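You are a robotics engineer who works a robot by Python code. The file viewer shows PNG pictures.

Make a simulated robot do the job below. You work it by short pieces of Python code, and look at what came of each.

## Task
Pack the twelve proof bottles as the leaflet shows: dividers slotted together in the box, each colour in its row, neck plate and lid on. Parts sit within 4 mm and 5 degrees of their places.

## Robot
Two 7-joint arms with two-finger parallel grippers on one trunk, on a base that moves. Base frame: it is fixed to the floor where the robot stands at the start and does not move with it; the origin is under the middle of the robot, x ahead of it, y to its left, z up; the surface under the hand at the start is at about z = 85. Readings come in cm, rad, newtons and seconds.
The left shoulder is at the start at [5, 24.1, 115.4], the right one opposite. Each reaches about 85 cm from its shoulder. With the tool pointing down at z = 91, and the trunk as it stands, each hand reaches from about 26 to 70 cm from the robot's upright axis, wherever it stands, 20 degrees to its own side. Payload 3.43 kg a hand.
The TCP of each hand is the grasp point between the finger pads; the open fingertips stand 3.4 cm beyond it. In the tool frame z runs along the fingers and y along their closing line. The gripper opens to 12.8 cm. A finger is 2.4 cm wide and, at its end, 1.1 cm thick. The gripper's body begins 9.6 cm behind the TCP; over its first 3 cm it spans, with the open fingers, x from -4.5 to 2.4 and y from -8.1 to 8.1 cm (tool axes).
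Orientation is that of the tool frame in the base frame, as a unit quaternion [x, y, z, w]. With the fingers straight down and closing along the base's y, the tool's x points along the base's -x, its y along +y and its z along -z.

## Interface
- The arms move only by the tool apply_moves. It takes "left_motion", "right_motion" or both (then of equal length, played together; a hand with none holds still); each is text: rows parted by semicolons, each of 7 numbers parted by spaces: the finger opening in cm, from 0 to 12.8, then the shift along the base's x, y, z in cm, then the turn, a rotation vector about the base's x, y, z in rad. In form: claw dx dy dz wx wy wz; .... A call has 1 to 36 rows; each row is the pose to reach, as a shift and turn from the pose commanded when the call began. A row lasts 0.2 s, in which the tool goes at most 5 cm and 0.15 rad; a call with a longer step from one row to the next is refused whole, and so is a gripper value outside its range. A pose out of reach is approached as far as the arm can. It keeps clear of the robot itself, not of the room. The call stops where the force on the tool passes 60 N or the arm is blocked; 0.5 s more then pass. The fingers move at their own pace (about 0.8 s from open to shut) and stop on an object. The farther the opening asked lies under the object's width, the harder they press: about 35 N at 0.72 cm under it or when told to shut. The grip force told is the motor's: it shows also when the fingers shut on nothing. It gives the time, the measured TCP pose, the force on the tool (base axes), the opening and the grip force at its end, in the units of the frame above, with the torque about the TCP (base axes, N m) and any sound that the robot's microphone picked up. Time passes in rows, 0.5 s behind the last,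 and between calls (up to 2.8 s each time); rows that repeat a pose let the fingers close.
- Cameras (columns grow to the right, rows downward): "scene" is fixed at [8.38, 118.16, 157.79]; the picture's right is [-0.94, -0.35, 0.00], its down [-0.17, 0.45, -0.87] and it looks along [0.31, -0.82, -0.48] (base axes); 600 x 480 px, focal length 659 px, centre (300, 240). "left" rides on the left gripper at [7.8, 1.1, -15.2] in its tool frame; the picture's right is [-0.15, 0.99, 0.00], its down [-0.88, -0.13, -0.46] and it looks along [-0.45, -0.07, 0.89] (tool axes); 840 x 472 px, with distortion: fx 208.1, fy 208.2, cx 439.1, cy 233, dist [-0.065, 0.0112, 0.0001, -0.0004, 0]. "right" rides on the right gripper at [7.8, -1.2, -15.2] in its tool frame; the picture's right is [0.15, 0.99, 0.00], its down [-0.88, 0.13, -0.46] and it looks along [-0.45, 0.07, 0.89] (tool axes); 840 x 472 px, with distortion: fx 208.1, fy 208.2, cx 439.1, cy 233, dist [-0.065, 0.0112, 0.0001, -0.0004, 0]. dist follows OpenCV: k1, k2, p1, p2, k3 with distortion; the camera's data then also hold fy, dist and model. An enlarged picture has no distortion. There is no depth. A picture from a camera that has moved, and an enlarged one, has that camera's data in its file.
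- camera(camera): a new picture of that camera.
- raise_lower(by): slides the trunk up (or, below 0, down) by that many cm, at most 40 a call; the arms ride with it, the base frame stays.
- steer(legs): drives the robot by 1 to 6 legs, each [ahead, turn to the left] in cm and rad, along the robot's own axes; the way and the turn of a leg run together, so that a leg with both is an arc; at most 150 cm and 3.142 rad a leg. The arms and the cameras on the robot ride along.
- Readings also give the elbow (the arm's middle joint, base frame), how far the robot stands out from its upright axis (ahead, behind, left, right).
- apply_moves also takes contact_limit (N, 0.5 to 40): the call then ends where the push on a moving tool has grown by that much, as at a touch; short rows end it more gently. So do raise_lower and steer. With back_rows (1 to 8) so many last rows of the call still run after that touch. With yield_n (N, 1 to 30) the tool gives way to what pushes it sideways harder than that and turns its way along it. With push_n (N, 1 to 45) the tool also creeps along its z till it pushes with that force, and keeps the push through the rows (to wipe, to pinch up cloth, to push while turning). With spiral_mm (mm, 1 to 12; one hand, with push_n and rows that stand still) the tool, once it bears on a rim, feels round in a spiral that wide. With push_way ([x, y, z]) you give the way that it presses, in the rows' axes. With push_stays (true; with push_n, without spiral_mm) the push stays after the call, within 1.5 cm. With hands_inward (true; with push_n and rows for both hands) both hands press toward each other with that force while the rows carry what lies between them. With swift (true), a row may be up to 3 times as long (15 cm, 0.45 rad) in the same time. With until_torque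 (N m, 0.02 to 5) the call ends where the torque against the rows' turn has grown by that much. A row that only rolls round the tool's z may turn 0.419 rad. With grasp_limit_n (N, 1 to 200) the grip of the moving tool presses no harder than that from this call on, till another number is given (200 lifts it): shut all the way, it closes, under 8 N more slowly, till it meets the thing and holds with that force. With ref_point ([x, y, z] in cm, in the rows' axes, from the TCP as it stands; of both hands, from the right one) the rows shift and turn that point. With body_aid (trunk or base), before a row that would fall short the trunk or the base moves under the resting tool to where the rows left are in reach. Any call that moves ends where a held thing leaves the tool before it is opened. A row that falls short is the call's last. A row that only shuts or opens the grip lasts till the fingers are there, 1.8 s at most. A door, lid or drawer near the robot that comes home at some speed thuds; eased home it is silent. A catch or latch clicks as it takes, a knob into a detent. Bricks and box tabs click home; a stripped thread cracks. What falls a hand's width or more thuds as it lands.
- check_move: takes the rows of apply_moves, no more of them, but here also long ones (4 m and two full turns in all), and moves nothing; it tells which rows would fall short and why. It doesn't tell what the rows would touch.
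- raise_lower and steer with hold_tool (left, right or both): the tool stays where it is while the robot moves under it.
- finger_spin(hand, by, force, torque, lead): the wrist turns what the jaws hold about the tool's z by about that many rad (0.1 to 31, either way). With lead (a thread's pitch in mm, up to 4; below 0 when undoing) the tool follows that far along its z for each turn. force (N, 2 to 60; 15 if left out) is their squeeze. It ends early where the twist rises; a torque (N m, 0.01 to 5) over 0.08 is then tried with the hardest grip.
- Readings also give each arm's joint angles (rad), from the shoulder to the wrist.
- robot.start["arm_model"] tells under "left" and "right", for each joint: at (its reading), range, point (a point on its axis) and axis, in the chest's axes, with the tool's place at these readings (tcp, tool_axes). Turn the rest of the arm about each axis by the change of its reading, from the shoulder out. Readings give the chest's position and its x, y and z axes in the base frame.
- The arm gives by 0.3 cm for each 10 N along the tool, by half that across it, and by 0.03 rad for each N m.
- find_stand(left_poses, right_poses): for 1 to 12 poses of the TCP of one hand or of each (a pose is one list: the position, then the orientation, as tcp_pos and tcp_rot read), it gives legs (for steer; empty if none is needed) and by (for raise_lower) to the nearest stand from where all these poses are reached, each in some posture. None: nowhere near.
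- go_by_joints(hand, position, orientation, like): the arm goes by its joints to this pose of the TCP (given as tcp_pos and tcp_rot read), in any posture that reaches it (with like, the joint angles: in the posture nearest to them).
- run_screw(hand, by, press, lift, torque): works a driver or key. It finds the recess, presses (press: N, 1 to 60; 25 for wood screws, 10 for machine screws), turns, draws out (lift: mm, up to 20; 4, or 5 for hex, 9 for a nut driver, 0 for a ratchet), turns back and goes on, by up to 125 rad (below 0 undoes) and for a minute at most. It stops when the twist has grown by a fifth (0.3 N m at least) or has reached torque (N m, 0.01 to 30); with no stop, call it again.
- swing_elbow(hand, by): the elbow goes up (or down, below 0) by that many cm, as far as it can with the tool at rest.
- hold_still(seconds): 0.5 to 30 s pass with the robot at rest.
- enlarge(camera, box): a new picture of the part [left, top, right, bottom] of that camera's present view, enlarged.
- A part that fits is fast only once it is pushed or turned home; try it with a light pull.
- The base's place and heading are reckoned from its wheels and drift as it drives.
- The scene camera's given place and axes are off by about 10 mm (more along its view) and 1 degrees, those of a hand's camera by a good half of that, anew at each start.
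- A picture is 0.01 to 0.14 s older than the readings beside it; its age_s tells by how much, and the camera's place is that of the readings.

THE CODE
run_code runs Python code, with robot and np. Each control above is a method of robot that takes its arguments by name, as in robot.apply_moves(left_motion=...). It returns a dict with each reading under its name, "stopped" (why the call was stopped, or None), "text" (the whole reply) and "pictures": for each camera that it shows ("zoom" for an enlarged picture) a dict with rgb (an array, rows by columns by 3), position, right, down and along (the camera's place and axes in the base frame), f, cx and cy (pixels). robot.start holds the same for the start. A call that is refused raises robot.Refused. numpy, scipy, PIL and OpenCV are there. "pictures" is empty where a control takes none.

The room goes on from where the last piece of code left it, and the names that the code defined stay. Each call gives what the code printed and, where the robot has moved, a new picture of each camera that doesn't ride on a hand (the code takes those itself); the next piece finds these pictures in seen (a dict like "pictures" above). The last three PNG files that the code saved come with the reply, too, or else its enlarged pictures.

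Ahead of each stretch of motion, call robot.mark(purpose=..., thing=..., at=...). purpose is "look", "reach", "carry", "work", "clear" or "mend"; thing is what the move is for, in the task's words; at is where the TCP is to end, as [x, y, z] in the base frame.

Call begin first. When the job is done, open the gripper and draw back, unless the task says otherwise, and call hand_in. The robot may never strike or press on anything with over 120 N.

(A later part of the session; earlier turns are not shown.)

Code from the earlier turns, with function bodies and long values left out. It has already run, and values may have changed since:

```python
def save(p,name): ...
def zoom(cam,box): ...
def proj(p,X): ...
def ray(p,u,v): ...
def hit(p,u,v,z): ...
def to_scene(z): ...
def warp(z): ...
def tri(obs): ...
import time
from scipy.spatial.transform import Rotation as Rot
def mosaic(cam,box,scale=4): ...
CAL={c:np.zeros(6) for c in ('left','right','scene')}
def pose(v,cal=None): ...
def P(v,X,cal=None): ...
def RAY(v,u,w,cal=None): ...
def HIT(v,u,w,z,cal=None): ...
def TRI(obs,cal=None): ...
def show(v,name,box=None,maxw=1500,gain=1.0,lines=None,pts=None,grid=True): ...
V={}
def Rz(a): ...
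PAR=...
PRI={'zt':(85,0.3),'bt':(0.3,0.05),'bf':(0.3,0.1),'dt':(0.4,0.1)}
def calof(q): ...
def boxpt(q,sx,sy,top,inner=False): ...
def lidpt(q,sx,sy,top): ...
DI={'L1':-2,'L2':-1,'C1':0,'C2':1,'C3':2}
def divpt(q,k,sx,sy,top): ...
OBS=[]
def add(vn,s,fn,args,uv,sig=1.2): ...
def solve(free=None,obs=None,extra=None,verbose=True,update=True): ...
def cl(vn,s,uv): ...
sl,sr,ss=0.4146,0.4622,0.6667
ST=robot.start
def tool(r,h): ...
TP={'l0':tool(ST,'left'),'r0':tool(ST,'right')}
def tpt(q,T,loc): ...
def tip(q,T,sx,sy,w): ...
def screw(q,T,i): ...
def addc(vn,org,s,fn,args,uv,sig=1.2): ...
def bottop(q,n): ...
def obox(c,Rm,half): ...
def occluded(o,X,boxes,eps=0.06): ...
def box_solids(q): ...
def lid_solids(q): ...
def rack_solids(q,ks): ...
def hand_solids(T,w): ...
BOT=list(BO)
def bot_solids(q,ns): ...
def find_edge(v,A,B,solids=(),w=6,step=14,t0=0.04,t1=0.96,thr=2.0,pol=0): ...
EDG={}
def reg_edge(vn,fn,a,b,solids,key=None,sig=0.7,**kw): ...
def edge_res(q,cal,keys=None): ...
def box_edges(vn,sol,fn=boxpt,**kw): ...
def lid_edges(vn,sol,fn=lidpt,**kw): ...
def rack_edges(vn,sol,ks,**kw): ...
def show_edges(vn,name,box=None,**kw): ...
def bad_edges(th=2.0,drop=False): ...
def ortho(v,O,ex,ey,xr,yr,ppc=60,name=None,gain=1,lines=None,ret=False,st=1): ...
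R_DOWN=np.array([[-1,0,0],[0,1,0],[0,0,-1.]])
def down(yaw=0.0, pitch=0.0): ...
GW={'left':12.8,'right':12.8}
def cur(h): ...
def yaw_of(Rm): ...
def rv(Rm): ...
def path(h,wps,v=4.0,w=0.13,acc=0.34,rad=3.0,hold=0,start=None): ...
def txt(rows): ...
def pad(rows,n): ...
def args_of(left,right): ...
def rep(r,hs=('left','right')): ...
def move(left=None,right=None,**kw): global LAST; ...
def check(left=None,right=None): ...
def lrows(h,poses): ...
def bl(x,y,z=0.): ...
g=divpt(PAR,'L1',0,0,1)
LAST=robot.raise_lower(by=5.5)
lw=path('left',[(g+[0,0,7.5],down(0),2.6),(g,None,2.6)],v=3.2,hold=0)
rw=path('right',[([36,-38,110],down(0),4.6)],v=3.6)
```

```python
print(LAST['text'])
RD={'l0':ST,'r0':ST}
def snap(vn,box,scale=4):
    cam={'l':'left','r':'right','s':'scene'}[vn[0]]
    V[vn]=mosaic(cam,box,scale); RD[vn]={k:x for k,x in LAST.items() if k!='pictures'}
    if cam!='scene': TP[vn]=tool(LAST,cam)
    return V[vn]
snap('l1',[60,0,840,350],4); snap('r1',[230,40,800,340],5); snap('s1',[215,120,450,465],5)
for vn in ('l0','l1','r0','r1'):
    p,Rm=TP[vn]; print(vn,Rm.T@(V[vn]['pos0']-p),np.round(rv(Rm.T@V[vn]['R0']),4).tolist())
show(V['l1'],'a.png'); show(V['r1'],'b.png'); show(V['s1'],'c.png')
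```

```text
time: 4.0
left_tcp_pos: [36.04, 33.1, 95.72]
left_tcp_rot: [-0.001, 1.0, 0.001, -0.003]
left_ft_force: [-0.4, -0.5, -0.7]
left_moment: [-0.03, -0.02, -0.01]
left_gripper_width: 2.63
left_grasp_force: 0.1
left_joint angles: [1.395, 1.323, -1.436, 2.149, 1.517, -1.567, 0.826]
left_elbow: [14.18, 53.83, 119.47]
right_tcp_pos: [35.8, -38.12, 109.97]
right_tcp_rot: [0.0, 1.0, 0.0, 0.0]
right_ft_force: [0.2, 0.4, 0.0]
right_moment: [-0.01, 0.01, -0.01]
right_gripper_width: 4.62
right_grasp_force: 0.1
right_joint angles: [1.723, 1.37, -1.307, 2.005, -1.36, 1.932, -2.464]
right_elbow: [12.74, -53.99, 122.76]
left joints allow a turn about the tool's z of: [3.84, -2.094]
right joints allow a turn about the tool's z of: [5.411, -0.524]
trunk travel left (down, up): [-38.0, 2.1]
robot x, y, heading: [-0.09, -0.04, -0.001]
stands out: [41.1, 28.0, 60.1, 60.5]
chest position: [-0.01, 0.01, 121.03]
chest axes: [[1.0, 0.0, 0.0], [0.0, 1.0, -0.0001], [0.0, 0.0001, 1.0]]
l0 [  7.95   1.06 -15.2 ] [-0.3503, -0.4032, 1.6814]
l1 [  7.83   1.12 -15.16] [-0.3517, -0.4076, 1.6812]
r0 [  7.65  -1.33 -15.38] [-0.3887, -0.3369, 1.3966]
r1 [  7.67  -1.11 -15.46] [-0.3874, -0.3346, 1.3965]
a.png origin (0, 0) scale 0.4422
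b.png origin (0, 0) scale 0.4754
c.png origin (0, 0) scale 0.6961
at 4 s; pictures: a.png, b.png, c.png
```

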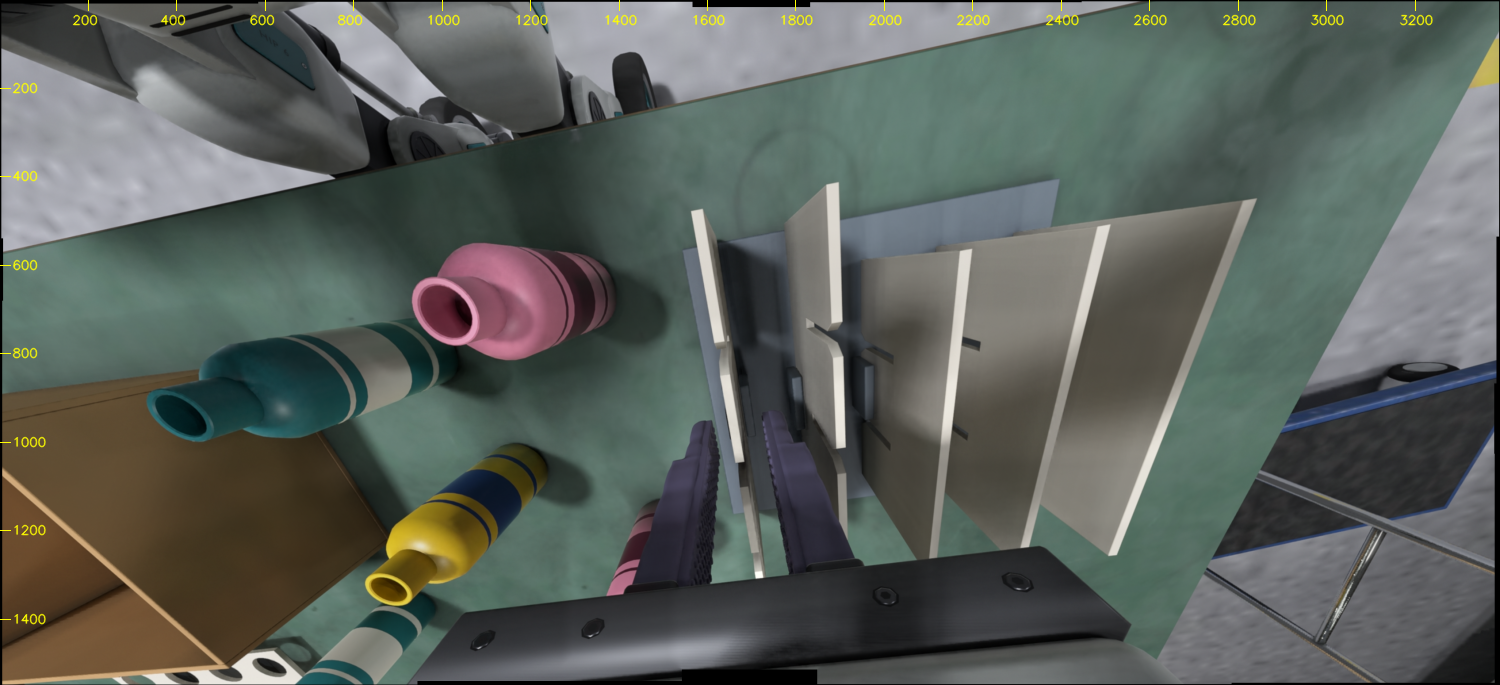

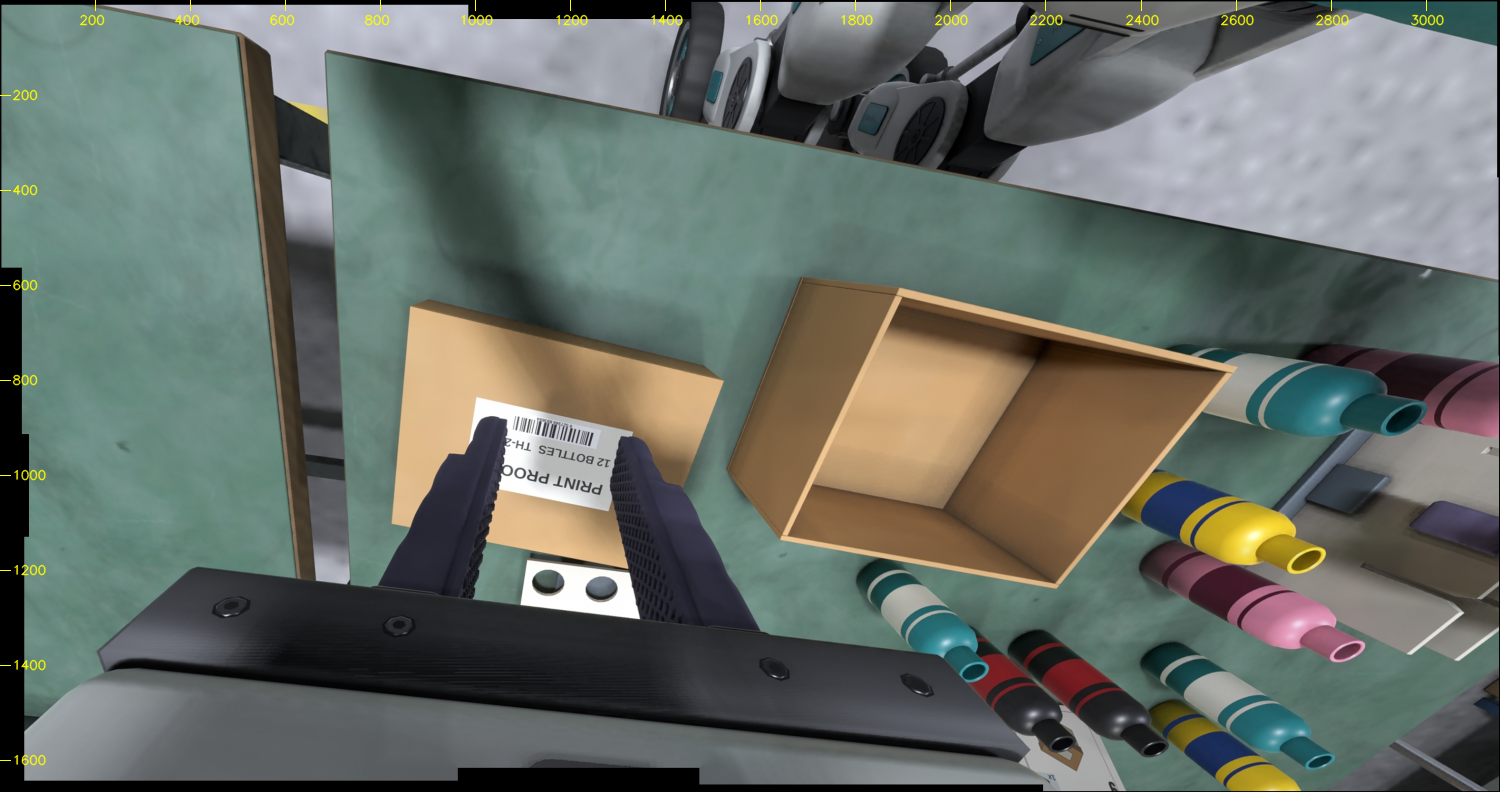

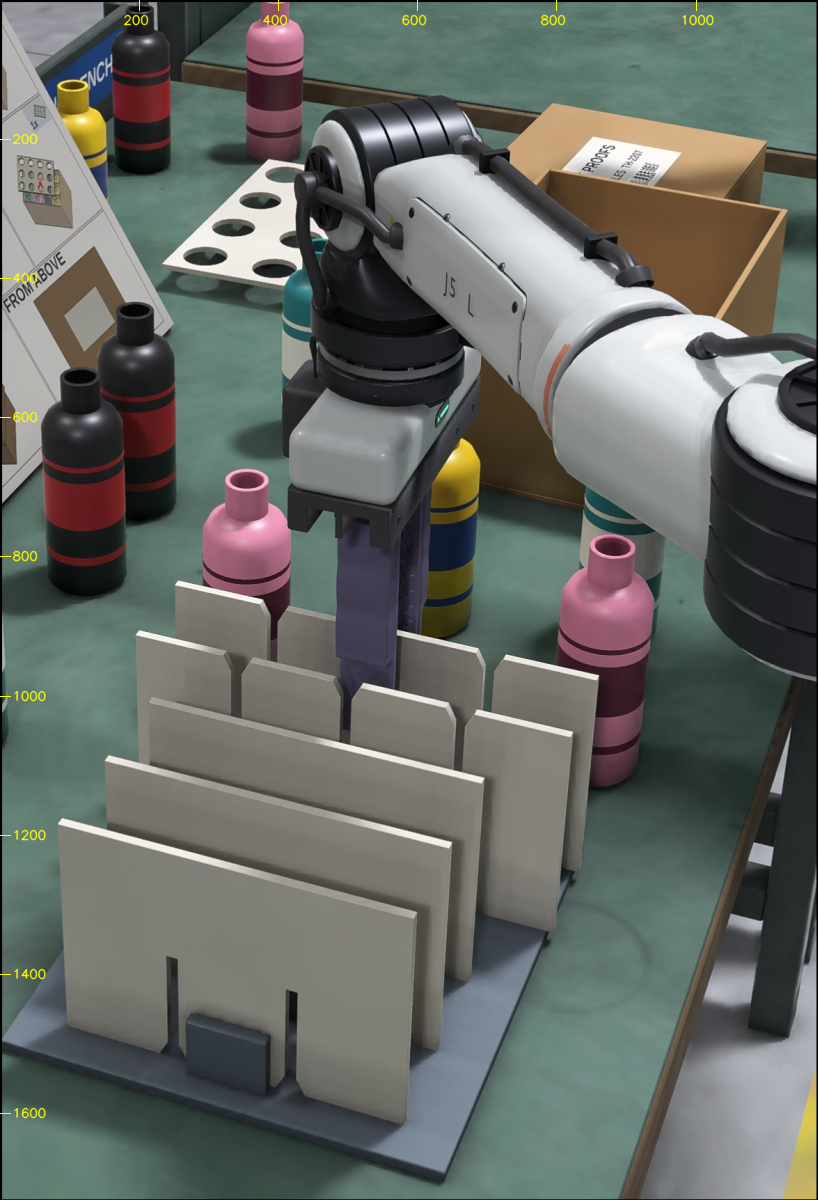

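```python
MT={}
for h,vn,y in (('left','l0',1.145),('right','r0',-1.15)):
    Rt=np.array(ST['arm_model'][h]['tool_axes']).T; U,_,Vt=np.linalg.svd(Rt); Rt=U@Vt
    MT[h]=(np.array([7.8,y,-15.2]),Rt.T@V[vn]['R0']); print(np.round(MT[h][1].T,4).tolist())
def tool_from_cam(v):
    m,Mr=MT[v['cam']]; Rt=v['R0']@Mr.T; return v['pos0']-Rt@m,Rt
for vn in ('l0','l1','r0','r1'):
    T=tool_from_cam(V[vn]); print(vn,T[0],TP[vn][0],np.round(rv(T[1]@R_DOWN.T),4).tolist(),np.round(rv(TP[vn][1]@R_DOWN.T),4).tolist())
def scene_solids(vn,ks=DI):
    r=RD[vn]
    return box_solids(PAR)+lid_solids(PAR)+rack_solids(PAR,ks)+hand_solids(tool(r,'left'),r['left_gripper_width'])+hand_solids(tool(r,'right'),r['right_gripper_width'])+bot_solids(PAR,BOT)
for vn in('l1','r1'):
    sol=scene_solids(vn); box_edges(vn,sol,w=8); lid_edges(vn,sol,w=8)
rack_edges('l1',scene_solids('l1'),DI,w=8)
bad_edges(2.5)
show_edges('l1','a.png'); show_edges('r1','b.png')
```

```text
[[-0.1451, 0.9894, -0.0003], [-0.8812, -0.1294, -0.4546], [-0.4498, -0.0657, 0.8907]]
[[0.1452, 0.9894, 0.001], [-0.8809, 0.1297, -0.4551], [-0.4505, 0.0652, 0.8904]]
l0 [39.26 19.64 99.92] [39.41 19.72 99.92] [-0.001, -0.0001, 0.0019] [-0.002, 0.0, 0.002]
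l1 [36.06 33.05 95.71] [36.04 33.1  95.72] [0.001, 0.0025, 0.0012] [0.002, 0.006, 0.002]
r0 [ 29.75  -7.21 110.67] [ 29.6   -7.03 110.49] [0.0003, -0.0, -0.0002] [0.0, 0.0, 0.0]
r1 [ 35.89 -38.07 110.21] [ 35.8  -38.12 109.97] [0.0007, 0.0023, 0.0003] [0.0, 0.0, 0.0]
bad ('l1', 'boxpt', '(-1, 1, 1)', '(1, 1, 1)') [7.6 7. ] 48
bad ('l1', 'boxpt', '(-1, 1, 1, True)', '(1, 1, 1, True)') [-4.4 -2.6] 45
bad ('l1', 'boxpt', '(-1, 1, 0)', '(1, 1, 0)') [0.1 2.7] 11
bad ('l1', 'boxpt', '(1, 1, 1)', '(1, -1, 1)') [5.  4.7] 12
bad ('l1', 'boxpt', '(1, 1, 1, True)', '(1, -1, 1, True)') [-4.6 -4.8] 28
bad ('r1', 'boxpt', '(-1, 1, 1)', '(1, 1, 1)') [-4.3 -3.7] 39
bad ('r1', 'boxpt', '(-1, 1, 1, True)', '(1, 1, 1, True)') [-3.2 -3.1] 37
bad ('r1', 'boxpt', '(-1, 1, 0, True)', '(1, 1, 0, True)') [-2.3 -2. ] 25
bad ('r1', 'boxpt', '(1, -1, 1)', '(-1, -1, 1)') [4.3 4.8] 38
bad ('r1', 'boxpt', '(1, -1, 1, True)', '(-1, -1, 1, True)') [4.3 5.1] 26
bad ('r1', 'boxpt', '(1, -1, 0)', '(-1, -1, 0)') [3.2 3.9] 28
bad ('r1', 'boxpt', '(1, -1, 0)', '(1, -1, 1)') [-2.5 -2.9] 12
bad ('r1', 'lidpt', '(1, -1, 1)', '(-1, -1, 1)') [3.5 4.1] 27
bad ('l1', 'divpt', "('L1', -1, -1, 1)", "('L1', 1, -1, 1)") [-2.2 -1.1] 38
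bad ('l1', 'divpt', "('L2', -1, -1, 1)", "('L2', 1, -1, 1)") [-3.9 -2.9] 25
bad ('l1', 'divpt', "('L2', -1, -1, 0)", "('L2', -1, -1, 1)") [2.  2.8] 8
bad ('l1', 'divpt', "('L2', -1, 1, 1)", "('L2', 1, 1, 1)") [-2.4 -3.4] 30
bad ('l1', 'divpt', "('C1', -1, -1, 1)", "('C1', 1, -1, 1)") [-5.  -4.3] 43
bad ('l1', 'divpt', "('C1', -1, 1, 1)", "('C1', 1, 1, 1)") [-4.8 -3.6] 43
bad ('l1', 'divpt', "('C1', -1, 1, 0)", "('C1', -1, 1, 1)") [2.3 2.7] 14
bad ('l1', 'divpt', "('C1', -1, -1, 0)", "('C1', 1, -1, 0)") [-2.2 -0.7] 15
bad ('l1', 'divpt', "('C2', -1, -1, 1)", "('C2', 1, -1, 1)") [-6.  -5.8] 45
bad ('l1', 'divpt', "('C2', -1, 1, 1)", "('C2', 1, 1, 1)") [-6.2 -4.6] 46
bad ('l1', 'divpt', "('C2', -1, 1, 0)", "('C2', -1, 1, 1)") [2.5 3.4] 24
bad ('l1', 'divpt', "('C3', -1, -1, 1)", "('C3', 1, -1, 1)") [-8.2 -5.8] 50
bad ('l1', 'divpt', "('C3', -1, -1, 0)", "('C3', -1, -1, 1)") [2.2 1.7] 34
bad ('l1', 'divpt', "('C3', -1, 1, 1)", "('C3', 1, 1, 1)") [-6.9 -6.4] 50
bad ('l1', 'divpt', "('C3', -1, 1, 0)", "('C3', -1, 1, 1)") [3.  2.9] 35
a.png origin (0, 0) scale 0.4422
b.png origin (0, 0) scale 0.4754
at 4 s; pictures: a.png, b.png
```

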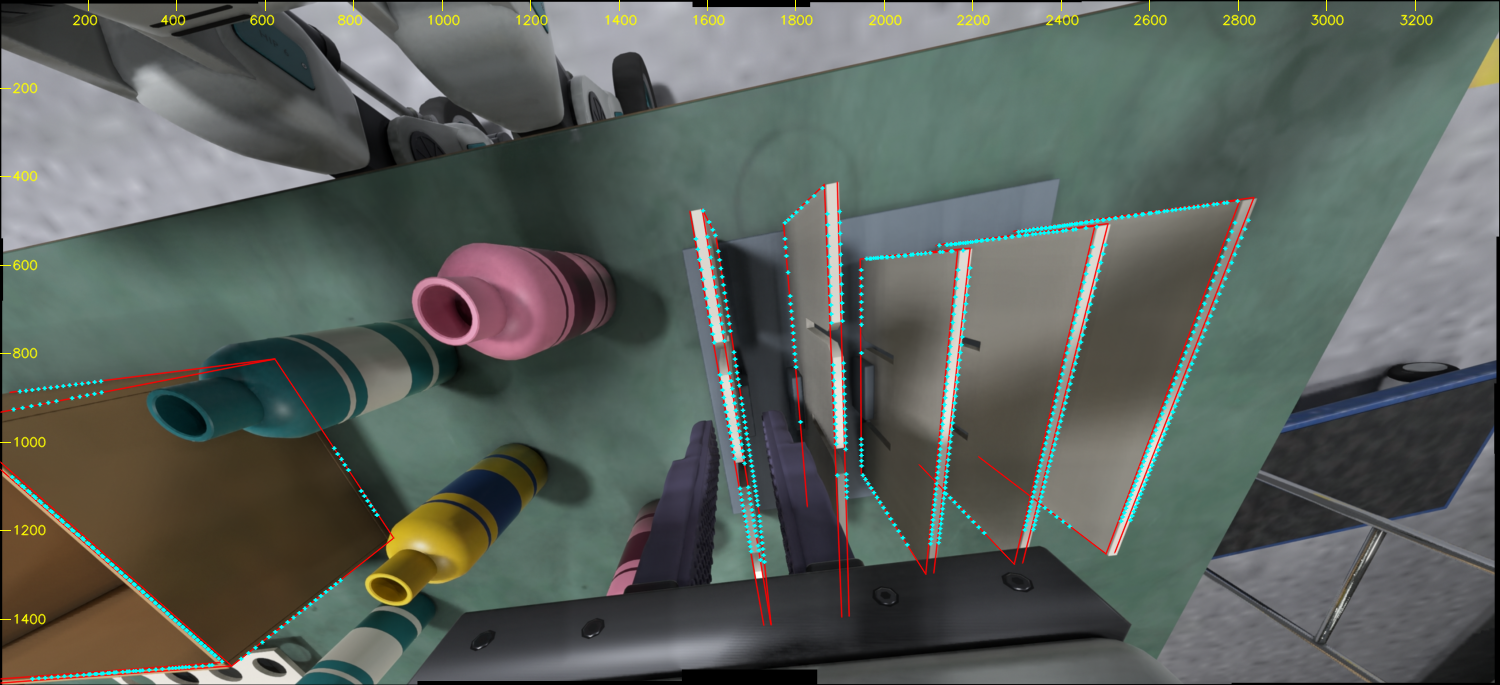

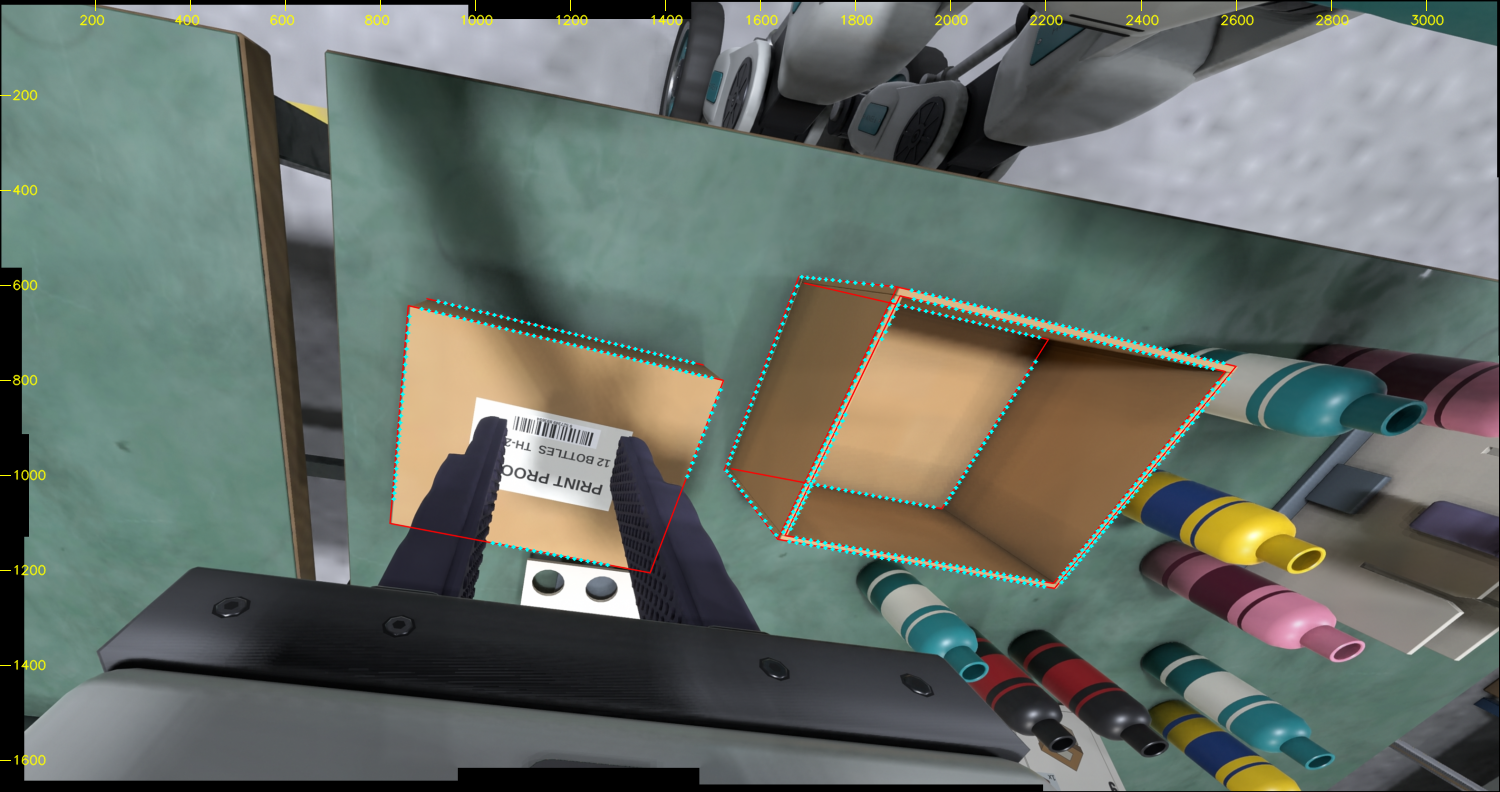

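```python
for vn in V: V[vn]['name']=vn
def expm(w):
    t=np.sqrt(w@w); K=np.array([[0,-w[2],w[1]],[w[2],0,-w[0]],[-w[1],w[0],0]])
    return np.eye(3)+K+K@K/2 if t<1e-3 else np.eye(3)+np.sin(t)/t*K+(1-np.cos(t))/t/t*K@K
VC=[]   # views with their own pose correction (base axes, about the TCP)
def calof(q):
    c={c:np.array([q[f'{c}{i}'] for i in range(6)]) for c in ('left','right','scene')}
    for vn in VC: c[vn]=np.array([q[f'{vn}_{i}'] for i in range(6)])
    c['_c']={}
    return c
def pose(v,cal=None):
    cal=cal or CAL; vn=v.get('name'); cc=cal.get('_c')
    if cc is not None and vn in cc and cc[vn][2] is v: return cc[vn][:2]
    c=cal[v['cam']]; p=v['pos0']+v['R0']@c[3:]; Rm=v['R0']@expm(c[:3])
    if vn in cal and vn in VC:
        d=cal[vn]; E=expm(d[:3]); t0=v['T'][0]; p=t0+E@(p-t0)+d[3:]; Rm=E@Rm
    if cc is not None: cc[vn]=(p,Rm,v)
    return p,Rm
def toolv(q,vn):
    p,Rm=V[vn]['T']
    if vn in VC:
        d=np.array([q[f'{vn}_{i}'] for i in range(6)]); return p+d[3:],expm(d[:3])@Rm
    return p,Rm
def addvc(vn,sr=0.002,st=0.1):
    V[vn]['T']=tool_from_cam(V[vn])
    if vn not in VC: VC.append(vn)
    for i in range(6): PAR[f'{vn}_{i}']=0.; PRI[f'{vn}_{i}']=(0,sr if i<3 else st)
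    CAL.update(calof(PAR))
def snap(vn,box,scale=4):
    cam={'l':'left','r':'right','s':'scene'}[vn[0]]
    V[vn]=mosaic(cam,box,scale); V[vn]['name']=vn; RD[vn]={k:x for k,x in LAST.items() if k!='pictures'}
    if cam!='scene': TP[vn]=tool(LAST,cam); V[vn]['T']=tool_from_cam(V[vn])
    return V[vn]
for vn in ('l0','l1','r0','r1'): addvc(vn)
def tpt(q,T,loc):
    if isinstance(T,str): T=toolv(q,T)
    return T[0]+T[1]@np.array(loc,float)
for i,(vn,fn,a,uv,sg) in enumerate(OBS):
    if fn in (tip,screw) and not isinstance(a[0],str): OBS[i]=(vn,fn,('l0' if a[0] is TP['l0'] else 'r0',)+a[1:],uv,sg)
OBS[:]=[o for o in OBS if not(o[0]=='r0' and o[1] is boxpt)]
for k in list(EDG):
    if k[1]=='divpt' and "1, 0)" in k[2] and k[3].endswith('1, 1)') and k[0]=='s0' and '-1, 1' in k[2]: EDG.pop(k)
s=.4422
for n,uv in dict(P1=(444,311),T1=(180,414),Y1=(389,588)).items(): add('l1',s,bottop,(n,),uv)
s=.4754
for n,uv in dict(T1=(1403,417),Y1=(1306,559),P2=(1347,650),T2=(1319,760),K1=(1154,747),K2=(1062,743),T3=(974,672)).items(): add('r1',s,bottop,(n,),uv)
t=time.time()
o=solve(verbose=False)
for vn in('l1','r1'):
    sol=scene_solids(vn); box_edges(vn,sol,w=4); lid_edges(vn,sol,w=4)
rack_edges('l1',scene_solids('l1'),DI,w=4)
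bad_edges(2.5,True); o=solve(); print(time.time()-t)
```

```text
bad ('r0', 'lidpt', '(-1, 1, 0)', '(1, 1, 0)') [-2.9 -1.6] 4
bad ('l1', 'boxpt', '(-1, 1, 1)', '(1, 1, 1)') [2.6 1.8] 48
bad ('l1', 'boxpt', '(-1, 1, 1, True)', '(1, 1, 1, True)') [3.4 3.3] 45
bad ('l1', 'boxpt', '(1, 1, 1)', '(1, -1, 1)') [-2.1 -2.5] 18
bad ('l1', 'lidpt', '(1, 1, 1)', '(1, -1, 1)') [-2.9 -2. ] 4
rms 0.64 n 577
zt=84.853(0.110)  bx=35.916(0.072)  by=-10.353(0.060)  ba=-0.044(0.002)  bW=16.246(0.031)  bL=21.543(0.041)  bH=12.147(0.031)  bt=0.380(0.005)  bf=0.452(0.028)  lx=42.661(0.097)  ly=-37.973(0.095)  la=-0.071(0.002)  lW=17.285(0.038)  lL=22.584(0.049)  lH=5.366(0.027)  rx=36.179(0.090)  ry=42.012(0.093)  ra=0.002(0.002)  rs=4.495(0.015)  rb=0.657(0.039)  dL=20.552(0.044)  dC=15.269(0.032)  dH=11.009(0.029)  dt=0.411(0.004)  L1dy=-0.001(0.025)  L1dx=-0.003(0.016)  L1tl=-0.000(0.001)  L2dy=0.006(0.020)  L2dx=-0.006(0.015)  L2tl=-0.001(0.001)  C1dy=-0.007(0.019)  C1dx=-0.000(0.015)  C1tl=-0.000(0.001)  C2dy=0.002(0.024)  C2dx=0.006(0.015)  C2tl=-0.001(0.002)  C3dy=0.001(0.026)  C3dx=0.003(0.015)  C3tl=-0.001(0.002)  left0=0.005(0.001)  left1=-0.013(0.001)  left2=0.011(0.002)  left3=-0.302(0.022)  left4=-0.269(0.045)  left5=-0.333(0.081)  right0=-0.008(0.001)  right1=0.008(0.001)  right2=-0.004(0.002)  right3=-0.258(0.024)  right4=0.577(0.045)  right5=-0.592(0.083)  scene0=-0.004(0.001)  scene1=-0.002(0.002)  scene2=-0.017(0.001)  scene3=-0.182(0.204)  scene4=0.109(0.121)  scene5=2.091(0.258)  fw=1.115(0.030)  fz=3.403(0.049)  sx=2.277(0.049)  s1=2.907(0.018)  s2=5.292(0.027)  sz=-10.318(0.082)  oH=12.919(0.037)  P1x=27.602(0.079)  P1y=24.002(0.077)  T1x=29.422(0.073)  T1y=11.915(0.068)  P2x=46.125(0.094)  P2y=24.922(0.090)  P3x=71.641(0.188)  P3y=-43.748(0.234)  Y1x=39.213(0.083)  Y1y=14.713(0.074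)  Y2x=66.062(0.143)  Y2y=40.682(0.146)  T2x=57.946(0.114)  T2y=34.048(0.118)  K1x=58.593(0.111)  K1y=18.150(0.112)  K2x=59.213(0.110)  K2y=9.756(0.111)  T3x=52.529(0.104)  T3y=-2.401(0.109)  Y3x=77.916(0.193)  Y3y=-20.629(0.265)  K3x=80.279(0.217)  K3y=-37.407(0.323)  l0_0=-0.001(0.001)  l0_1=-0.000(0.001)  l0_2=-0.000(0.001)  l0_3=0.083(0.063)  l0_4=0.011(0.062)  l0_5=0.134(0.060)  l1_0=0.000(0.001)  l1_1=0.001(0.002)  l1_2=0.000(0.001)  l1_3=0.015(0.073)  l1_4=-0.033(0.076)  l1_5=0.038(0.062)  r0_0=0.000(0.001)  r0_1=-0.000(0.001)  r0_2=0.001(0.001)  r0_3=-0.099(0.061)  r0_4=0.081(0.059)  r0_5=-0.065(0.061)  r1_0=0.000(0.001)  r1_1=-0.001(0.001)  r1_2=0.000(0.001)  r1_3=-0.011(0.081)  r1_4=-0.041(0.092)  r1_5=-0.058(0.064)
12.05722951889038
at 4 s; pictures: none, as the robot has not moved
```

```python
EST={'left':toolv(PAR,'l1'),'right':toolv(PAR,'r1')}
def cur(h): return EST[h]
def move(left=None,right=None,**kw):
    global LAST
    r=robot.apply_moves(**args_of(left,right),**kw); LAST=r
    for h,x in (('left',left),('right',right)):
        if x is None: continue
        GW[h]=float(x[-1][0]); p,Rm=EST[h]; pe,Re=p+x[-1][1:4],expm(np.array(x[-1][4:]))@Rm; pm,Rr=tool(r,h)
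        if r['stopped'] or np.linalg.norm(pm-pe)>0.6: EST[h]=(pm,Rr)
        else: EST[h]=(pe,Re)
        print('  ',h,'aim',pe,'read-aim',pm-pe,np.round(rv(Rr@Re.T),3).tolist())
    rep(r,[h for h,x in (('left',left),('right',right)) if x is not None]); return r
def grip(h,w,n=1,**kw): return move(**{h:np.array([[w,0,0,0,0,0,0]]*n,float)},**kw)
def rack_pose(k): return divpt(PAR,k,0,0,0),Rz(PAR['ra'])   # bottom centre; x along the divider
def inhand(h,obj):
    p,Rm=EST[h]; return Rm.T@(obj[0]-p),Rm.T@obj[1]
def tool_for(obj,rel):
    Rm=obj[1]@rel[1].T; return obj[0]-Rm@rel[0],Rm
REL=inhand('left',rack_pose('L1')); print(REL)
r=grip('left',0.)
```

```text
(array([-0.16, -0.01, 10.24]), array([[-1.,  0.,  0.],
       [ 0.,  1.,  0.],
       [-0.,  0., -1.]]))
   left aim [36.08 33.02 95.75] read-aim [-0.04  0.08 -0.03] [0.001, 0.002, 0.0]
t 4.8 stopped: None
  left [36.04 33.1  95.72] yaw 0.002 z-axis [   -6.     2. -1000.] w 0.36 gf 34.9 F [0.1, 0.8, 0.4] M [0.03, 0.02, 0.01] q [ 1.4   1.32 -1.44  2.15  1.52 -1.57  0.83]
   ['left_mean force: [0.17, -0.13, 0.04]', 'right_mean force: [0.11, -0.08, -0.28]', "left joints allow a turn about the tool's z of: [3.84, -2.094]"]
at 5 s; pictures: scene
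```

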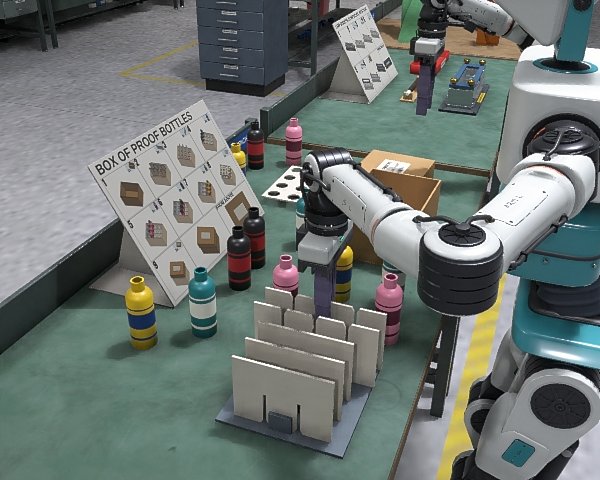

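```python
RIM=PAR['zt']+PAR['bH']
pt,Rt=tool_for((bl(2.65,0,RIM+0.6),Rz(PAR['ba']-np.pi/2)),REL); p0,R0=cur('left'); print(pt)
robot.mark(purpose='carry',thing='first long divider',at=list(map(float,pt-[0,0,12.3])))
rows=path('left',[(p0+[0,0,15.5],R0,None,3),(pt+[0,0,3],Rt,None,2.5),(pt,Rt,None)],v=3.8,w=0.14,hold=1); print(len(rows))
r=move(left=rows)
snap('l2',[150,20,720,350],5); snap('r2',[430,60,800,330],6)
show(V['l2'],'a.png'); show(V['r2'],'b.png')
```

```text
[ 38.56 -10.35 107.84]
19
   left aim [ 38.56 -10.35 107.84] read-aim [ 0.09  0.04 -0.08] [-0.004, 0.001, 0.002]
t 8.8 stopped: None
  left [ 38.65 -10.31 107.76] yaw -1.613 z-axis [    0.     0. -1000.] w 0.33 gf 34.9 F [-0.6, 0.8, -0.7] M [-0.01, 0.01, -0.01] q [ 1.75 -0.09 -1.44  1.4   1.73 -1.72 -0.1 ]
   ["left joints allow a turn about the tool's z of: [2.793, -3.142]"]
a.png origin (0, 0) scale 0.4741
b.png origin (0, 0) scale 0.609
at 9 s; pictures: scene, a.png, b.png
```

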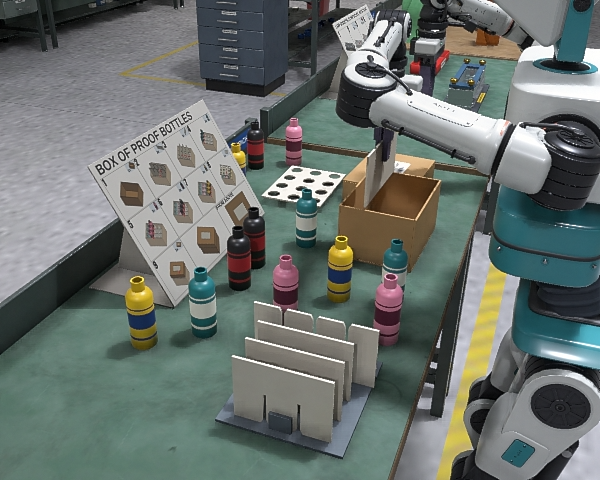

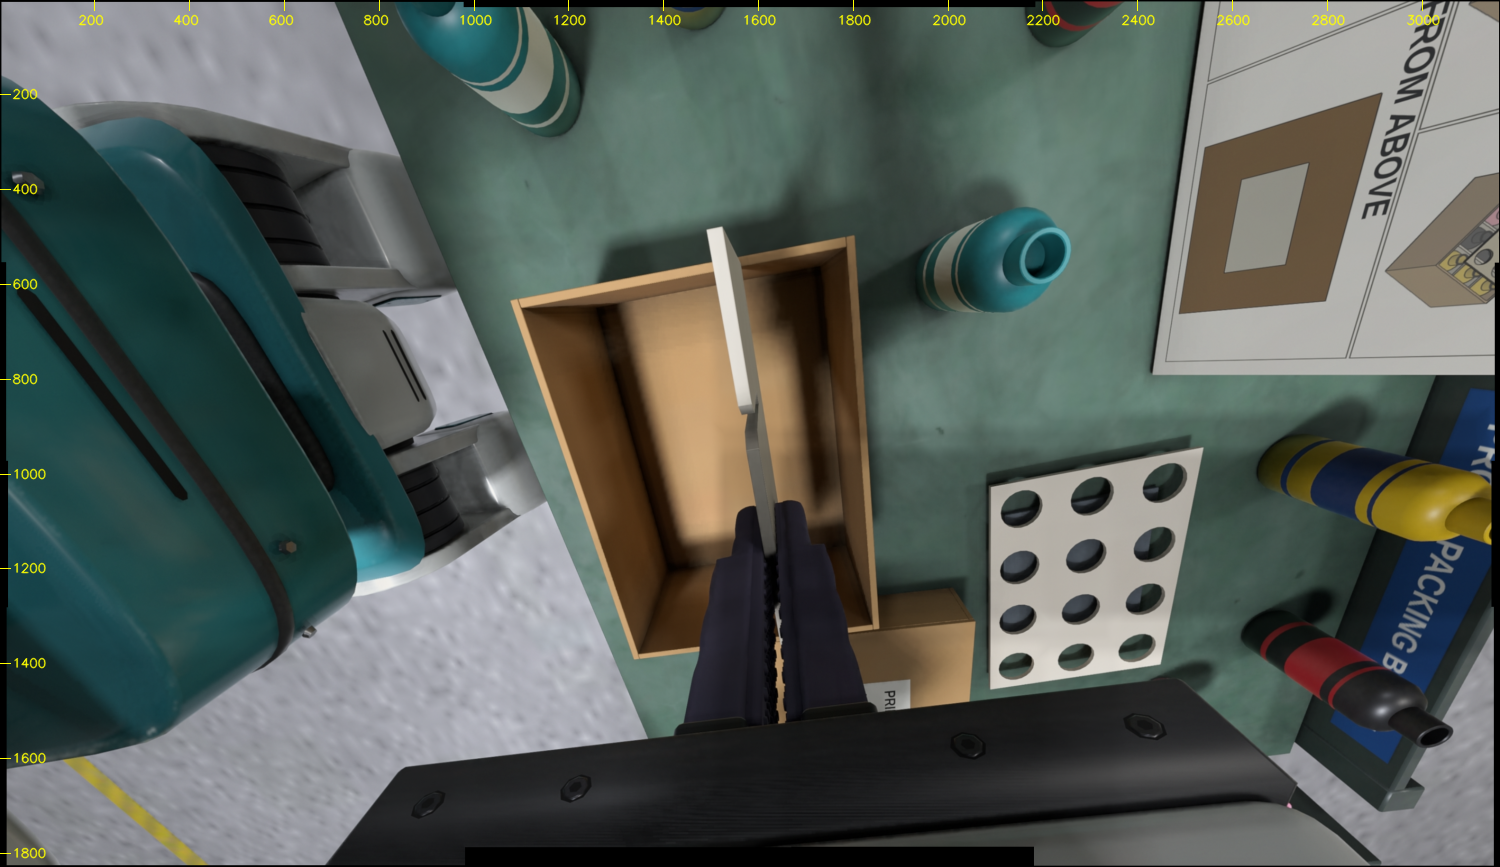

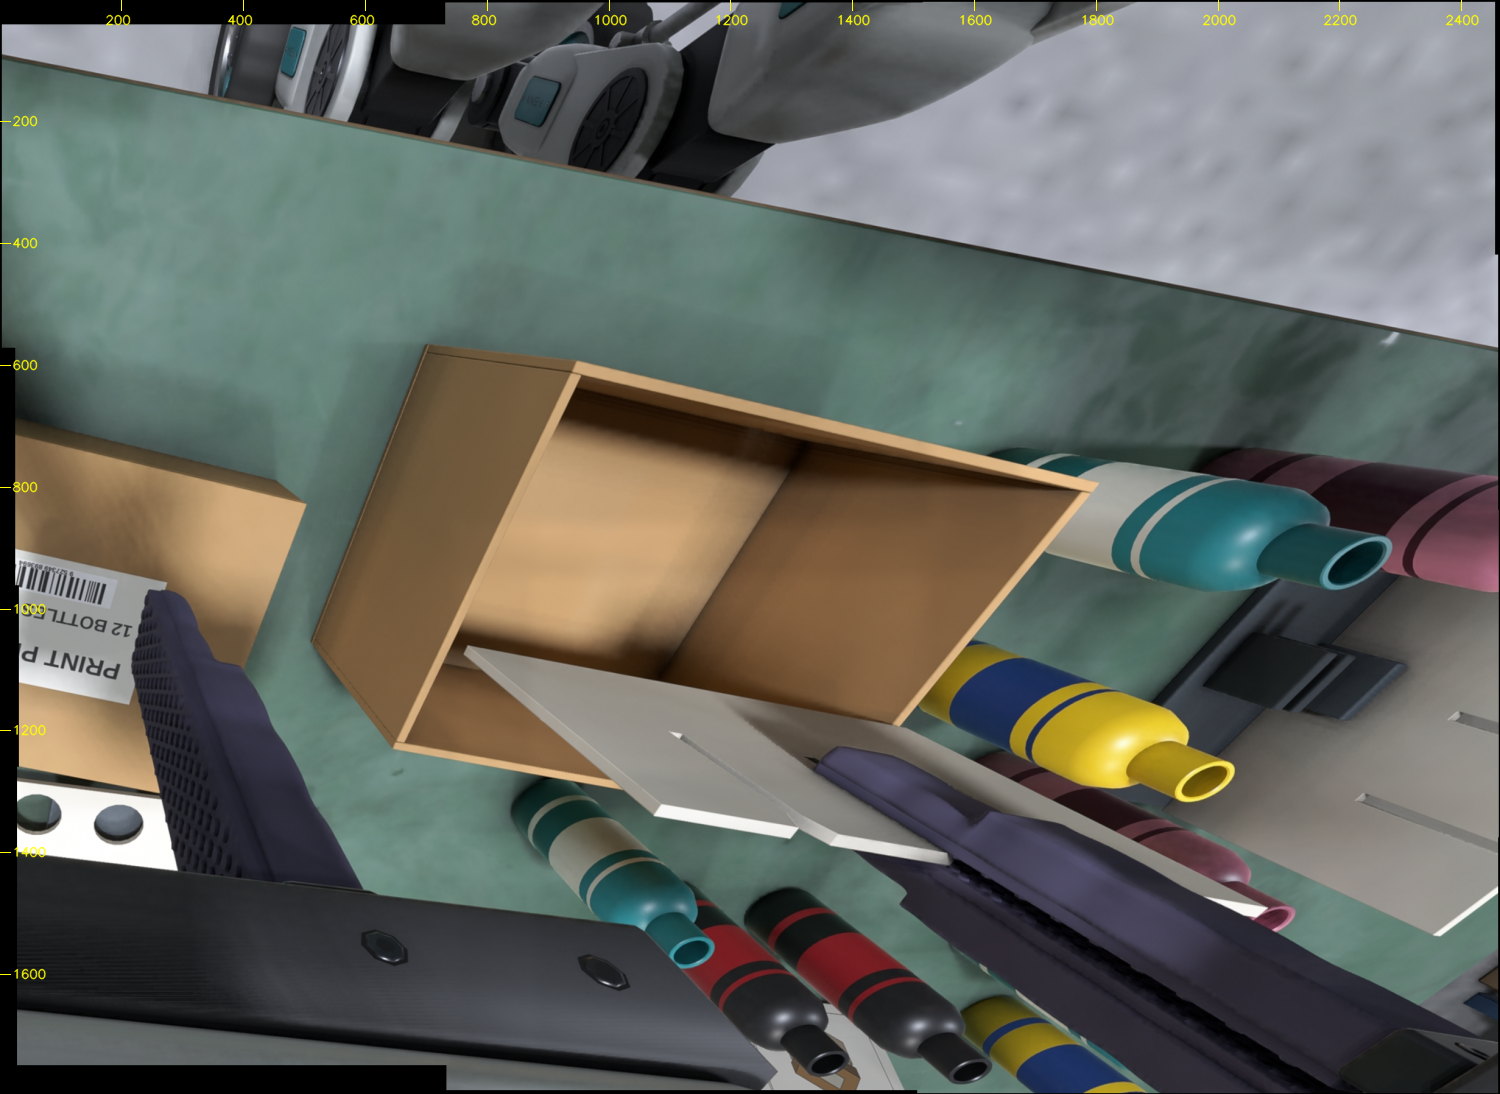

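```python
snap('s2',[225,110,450,270],6)
addvc('l2')
V['r2']['T']=V['r1']['T']; 
ALIAS={'r2':'r1'}
def pose(v,cal=None):
    cal=cal or CAL; vn=v.get('name'); cc=cal.get('_c')
    if cc is not None and vn in cc and cc[vn][2] is v: return cc[vn][:2]
    c=cal[v['cam']]; p=v['pos0']+v['R0']@c[3:]; Rm=v['R0']@expm(c[:3]); an=ALIAS.get(vn,vn)
    if an in cal and an in VC:
        d=cal[an]; E=expm(d[:3]); t0=v['T'][0]; p=t0+E@(p-t0)+d[3:]; Rm=E@Rm
    if cc is not None: cc[vn]=(p,Rm,v)
    return p,Rm
print(V['r2']['pos0'],V['r1']['pos0'])
OB={}
def newobj(n,kind,p,Rm,st=0.3,sr=0.02):
    OB[n]=(kind,np.array(p,float),np.array(Rm,float))
    for i in range(6): PAR[f'{n}_{i}']=0.; PRI[f'{n}_{i}']=(0,sr if i<3 else st)
def okeys(n): return [f'{n}_{i}' for i in range(6)]
def opose(q,n):
    k,p,Rm=OB[n]; d=np.array([q[f'{n}_{i}'] for i in range(6)]); return p+d[3:],expm(d[:3])@Rm
def dpt(q,n,sx,sy,top,off=0.):
    p,Rm=opose(q,n); Ln=q['dL'] if OB[n][0]=='L' else q['dC']
    return p+Rm@np.array([sx*Ln/2+off,sy*q['dt']/2,q['dH']*top])
def div_solid(q,n):
    p,Rm=opose(q,n); return [obox(p+Rm@[0,0,q['dH']/2],Rm,[(q['dL'] if OB[n][0]=='L' else q['dC'])/2,q['dt']/2,q['dH']/2])]
def div_edges(vn,n,sol,**kw):
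    p,Rm=opose(PAR,n); c=Rm.T@(pose(V[vn])[0]-p); Ln=PAR['dL'] if OB[n][0]=='L' else PAR['dC']
    fy=1 if c[1]>0.2 else (-1 if c[1]<-0.2 else 0); fx=1 if c[0]>Ln/2 else (-1 if c[0]<-Ln/2 else 0)
    for sy in(-1,1):
        reg_edge(vn,dpt,(n,-1,sy,1),(n,1,sy,1),sol,**kw)
        for sx in(-1,1):
            if sy==fy or sx==fx: reg_edge(vn,dpt,(n,sx,sy,0),(n,sx,sy,1),sol,**kw)
    if fy: reg_edge(vn,dpt,(n,-1,fy,0),(n,1,fy,0),sol,**kw)
    for sx in(-1,1): reg_edge(vn,dpt,(n,sx,-1,1),(n,sx,1,1),sol,t0=.3,t1=.7,step=1.5,**{k:x for k,x in kw.items() if k=='w'})
def inbox(n):
    p,Rm=opose(PAR,n); Rb=Rz(PAR['ba']); return Rb.T@(p-bl(0,0)),Rb.T@Rm
p,Rm=EST['left']; newobj('h1','L',p+Rm@REL[0],Rm@REL[1])
def hands_solids(vn):
    r=RD[vn]; return hand_solids(tool(r,'left'),r['left_gripper_width'])+hand_solids(tool(r,'right'),r['right_gripper_width'])
def fit_local(views,objs,solf,ws=(9,5,3),boxfree=False,show_=True,vcs=None,lid=False):
    vcs=[v for v in views if v in VC] if vcs is None else vcs
    free=sum([okeys(n) for n in objs],[])+sum([okeys(v) for v in vcs],[])+(['bx','by','ba'] if boxfree else [])
    for w in ws:
        for vn in views:
            sol=solf(vn)+sum([div_solid(PAR,n) for n in objs],[])
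            box_edges(vn,sol,w=w)
            if lid: lid_edges(vn,sol,w=w)
            for n in objs: div_edges(vn,n,sol,w=w)
        keys=[k for k in EDG if k[0] in views]
        o=solve(free,obs=[x for x in OBS if x[0] in views],extra=[lambda q,cal:edge_res(q,cal,keys)],verbose=(w==ws[-1]))
    for k in keys:
        e=edge_res(PAR,CAL,[k])
        if np.abs(e).max()>2.5: print('bad',k[:4],(e*EDG[k][5]).round(1),len(EDG[k][6])); EDG.pop(k)
solf=lambda vn: box_solids(PAR)+lid_solids(PAR)+hands_solids(vn)+bot_solids(PAR,BOT)
fit_local(['l2','r2','s2'],['h1'],solf,lid=True)
p,Rm=inbox('h1'); print(p,np.round(rv(Rm@Rz(np.pi/2)),4).tolist())
show_edges('l2','a.png',box=(1000,400,2100,1500)); show_edges('r2','b.png',box=(450,500,2200,1600)); show_edges('s2','c.png')
```

```text
[ 28.12 -39.18 125.41] [ 28.13 -39.23 125.43]
rms 0.71 n 154
h1_0=-0.004(0.001)  h1_1=0.004(0.001)  h1_2=0.003(0.001)  h1_3=0.104(0.007)  h1_4=0.190(0.019)  h1_5=-0.042(0.017)  l2_0=0.001(0.001)  l2_1=-0.002(0.001)  l2_2=0.003(0.000)  l2_3=0.266(0.010)  l2_4=0.120(0.012)  l2_5=0.235(0.015)
bad ('r2', 'boxpt', '(-1, 1, 1)', '(1, 1, 1)') [-1.9 -1.6] 32
[ 2.75  0.19 97.56] [-0.0045, 0.0034, 0.0035]
a.png origin (1000, 400) scale 1.0909
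b.png origin (450, 500) scale 0.8571
c.png origin (0, 0) scale 1.1119
at 9 s; pictures: a.png, b.png, c.png
```

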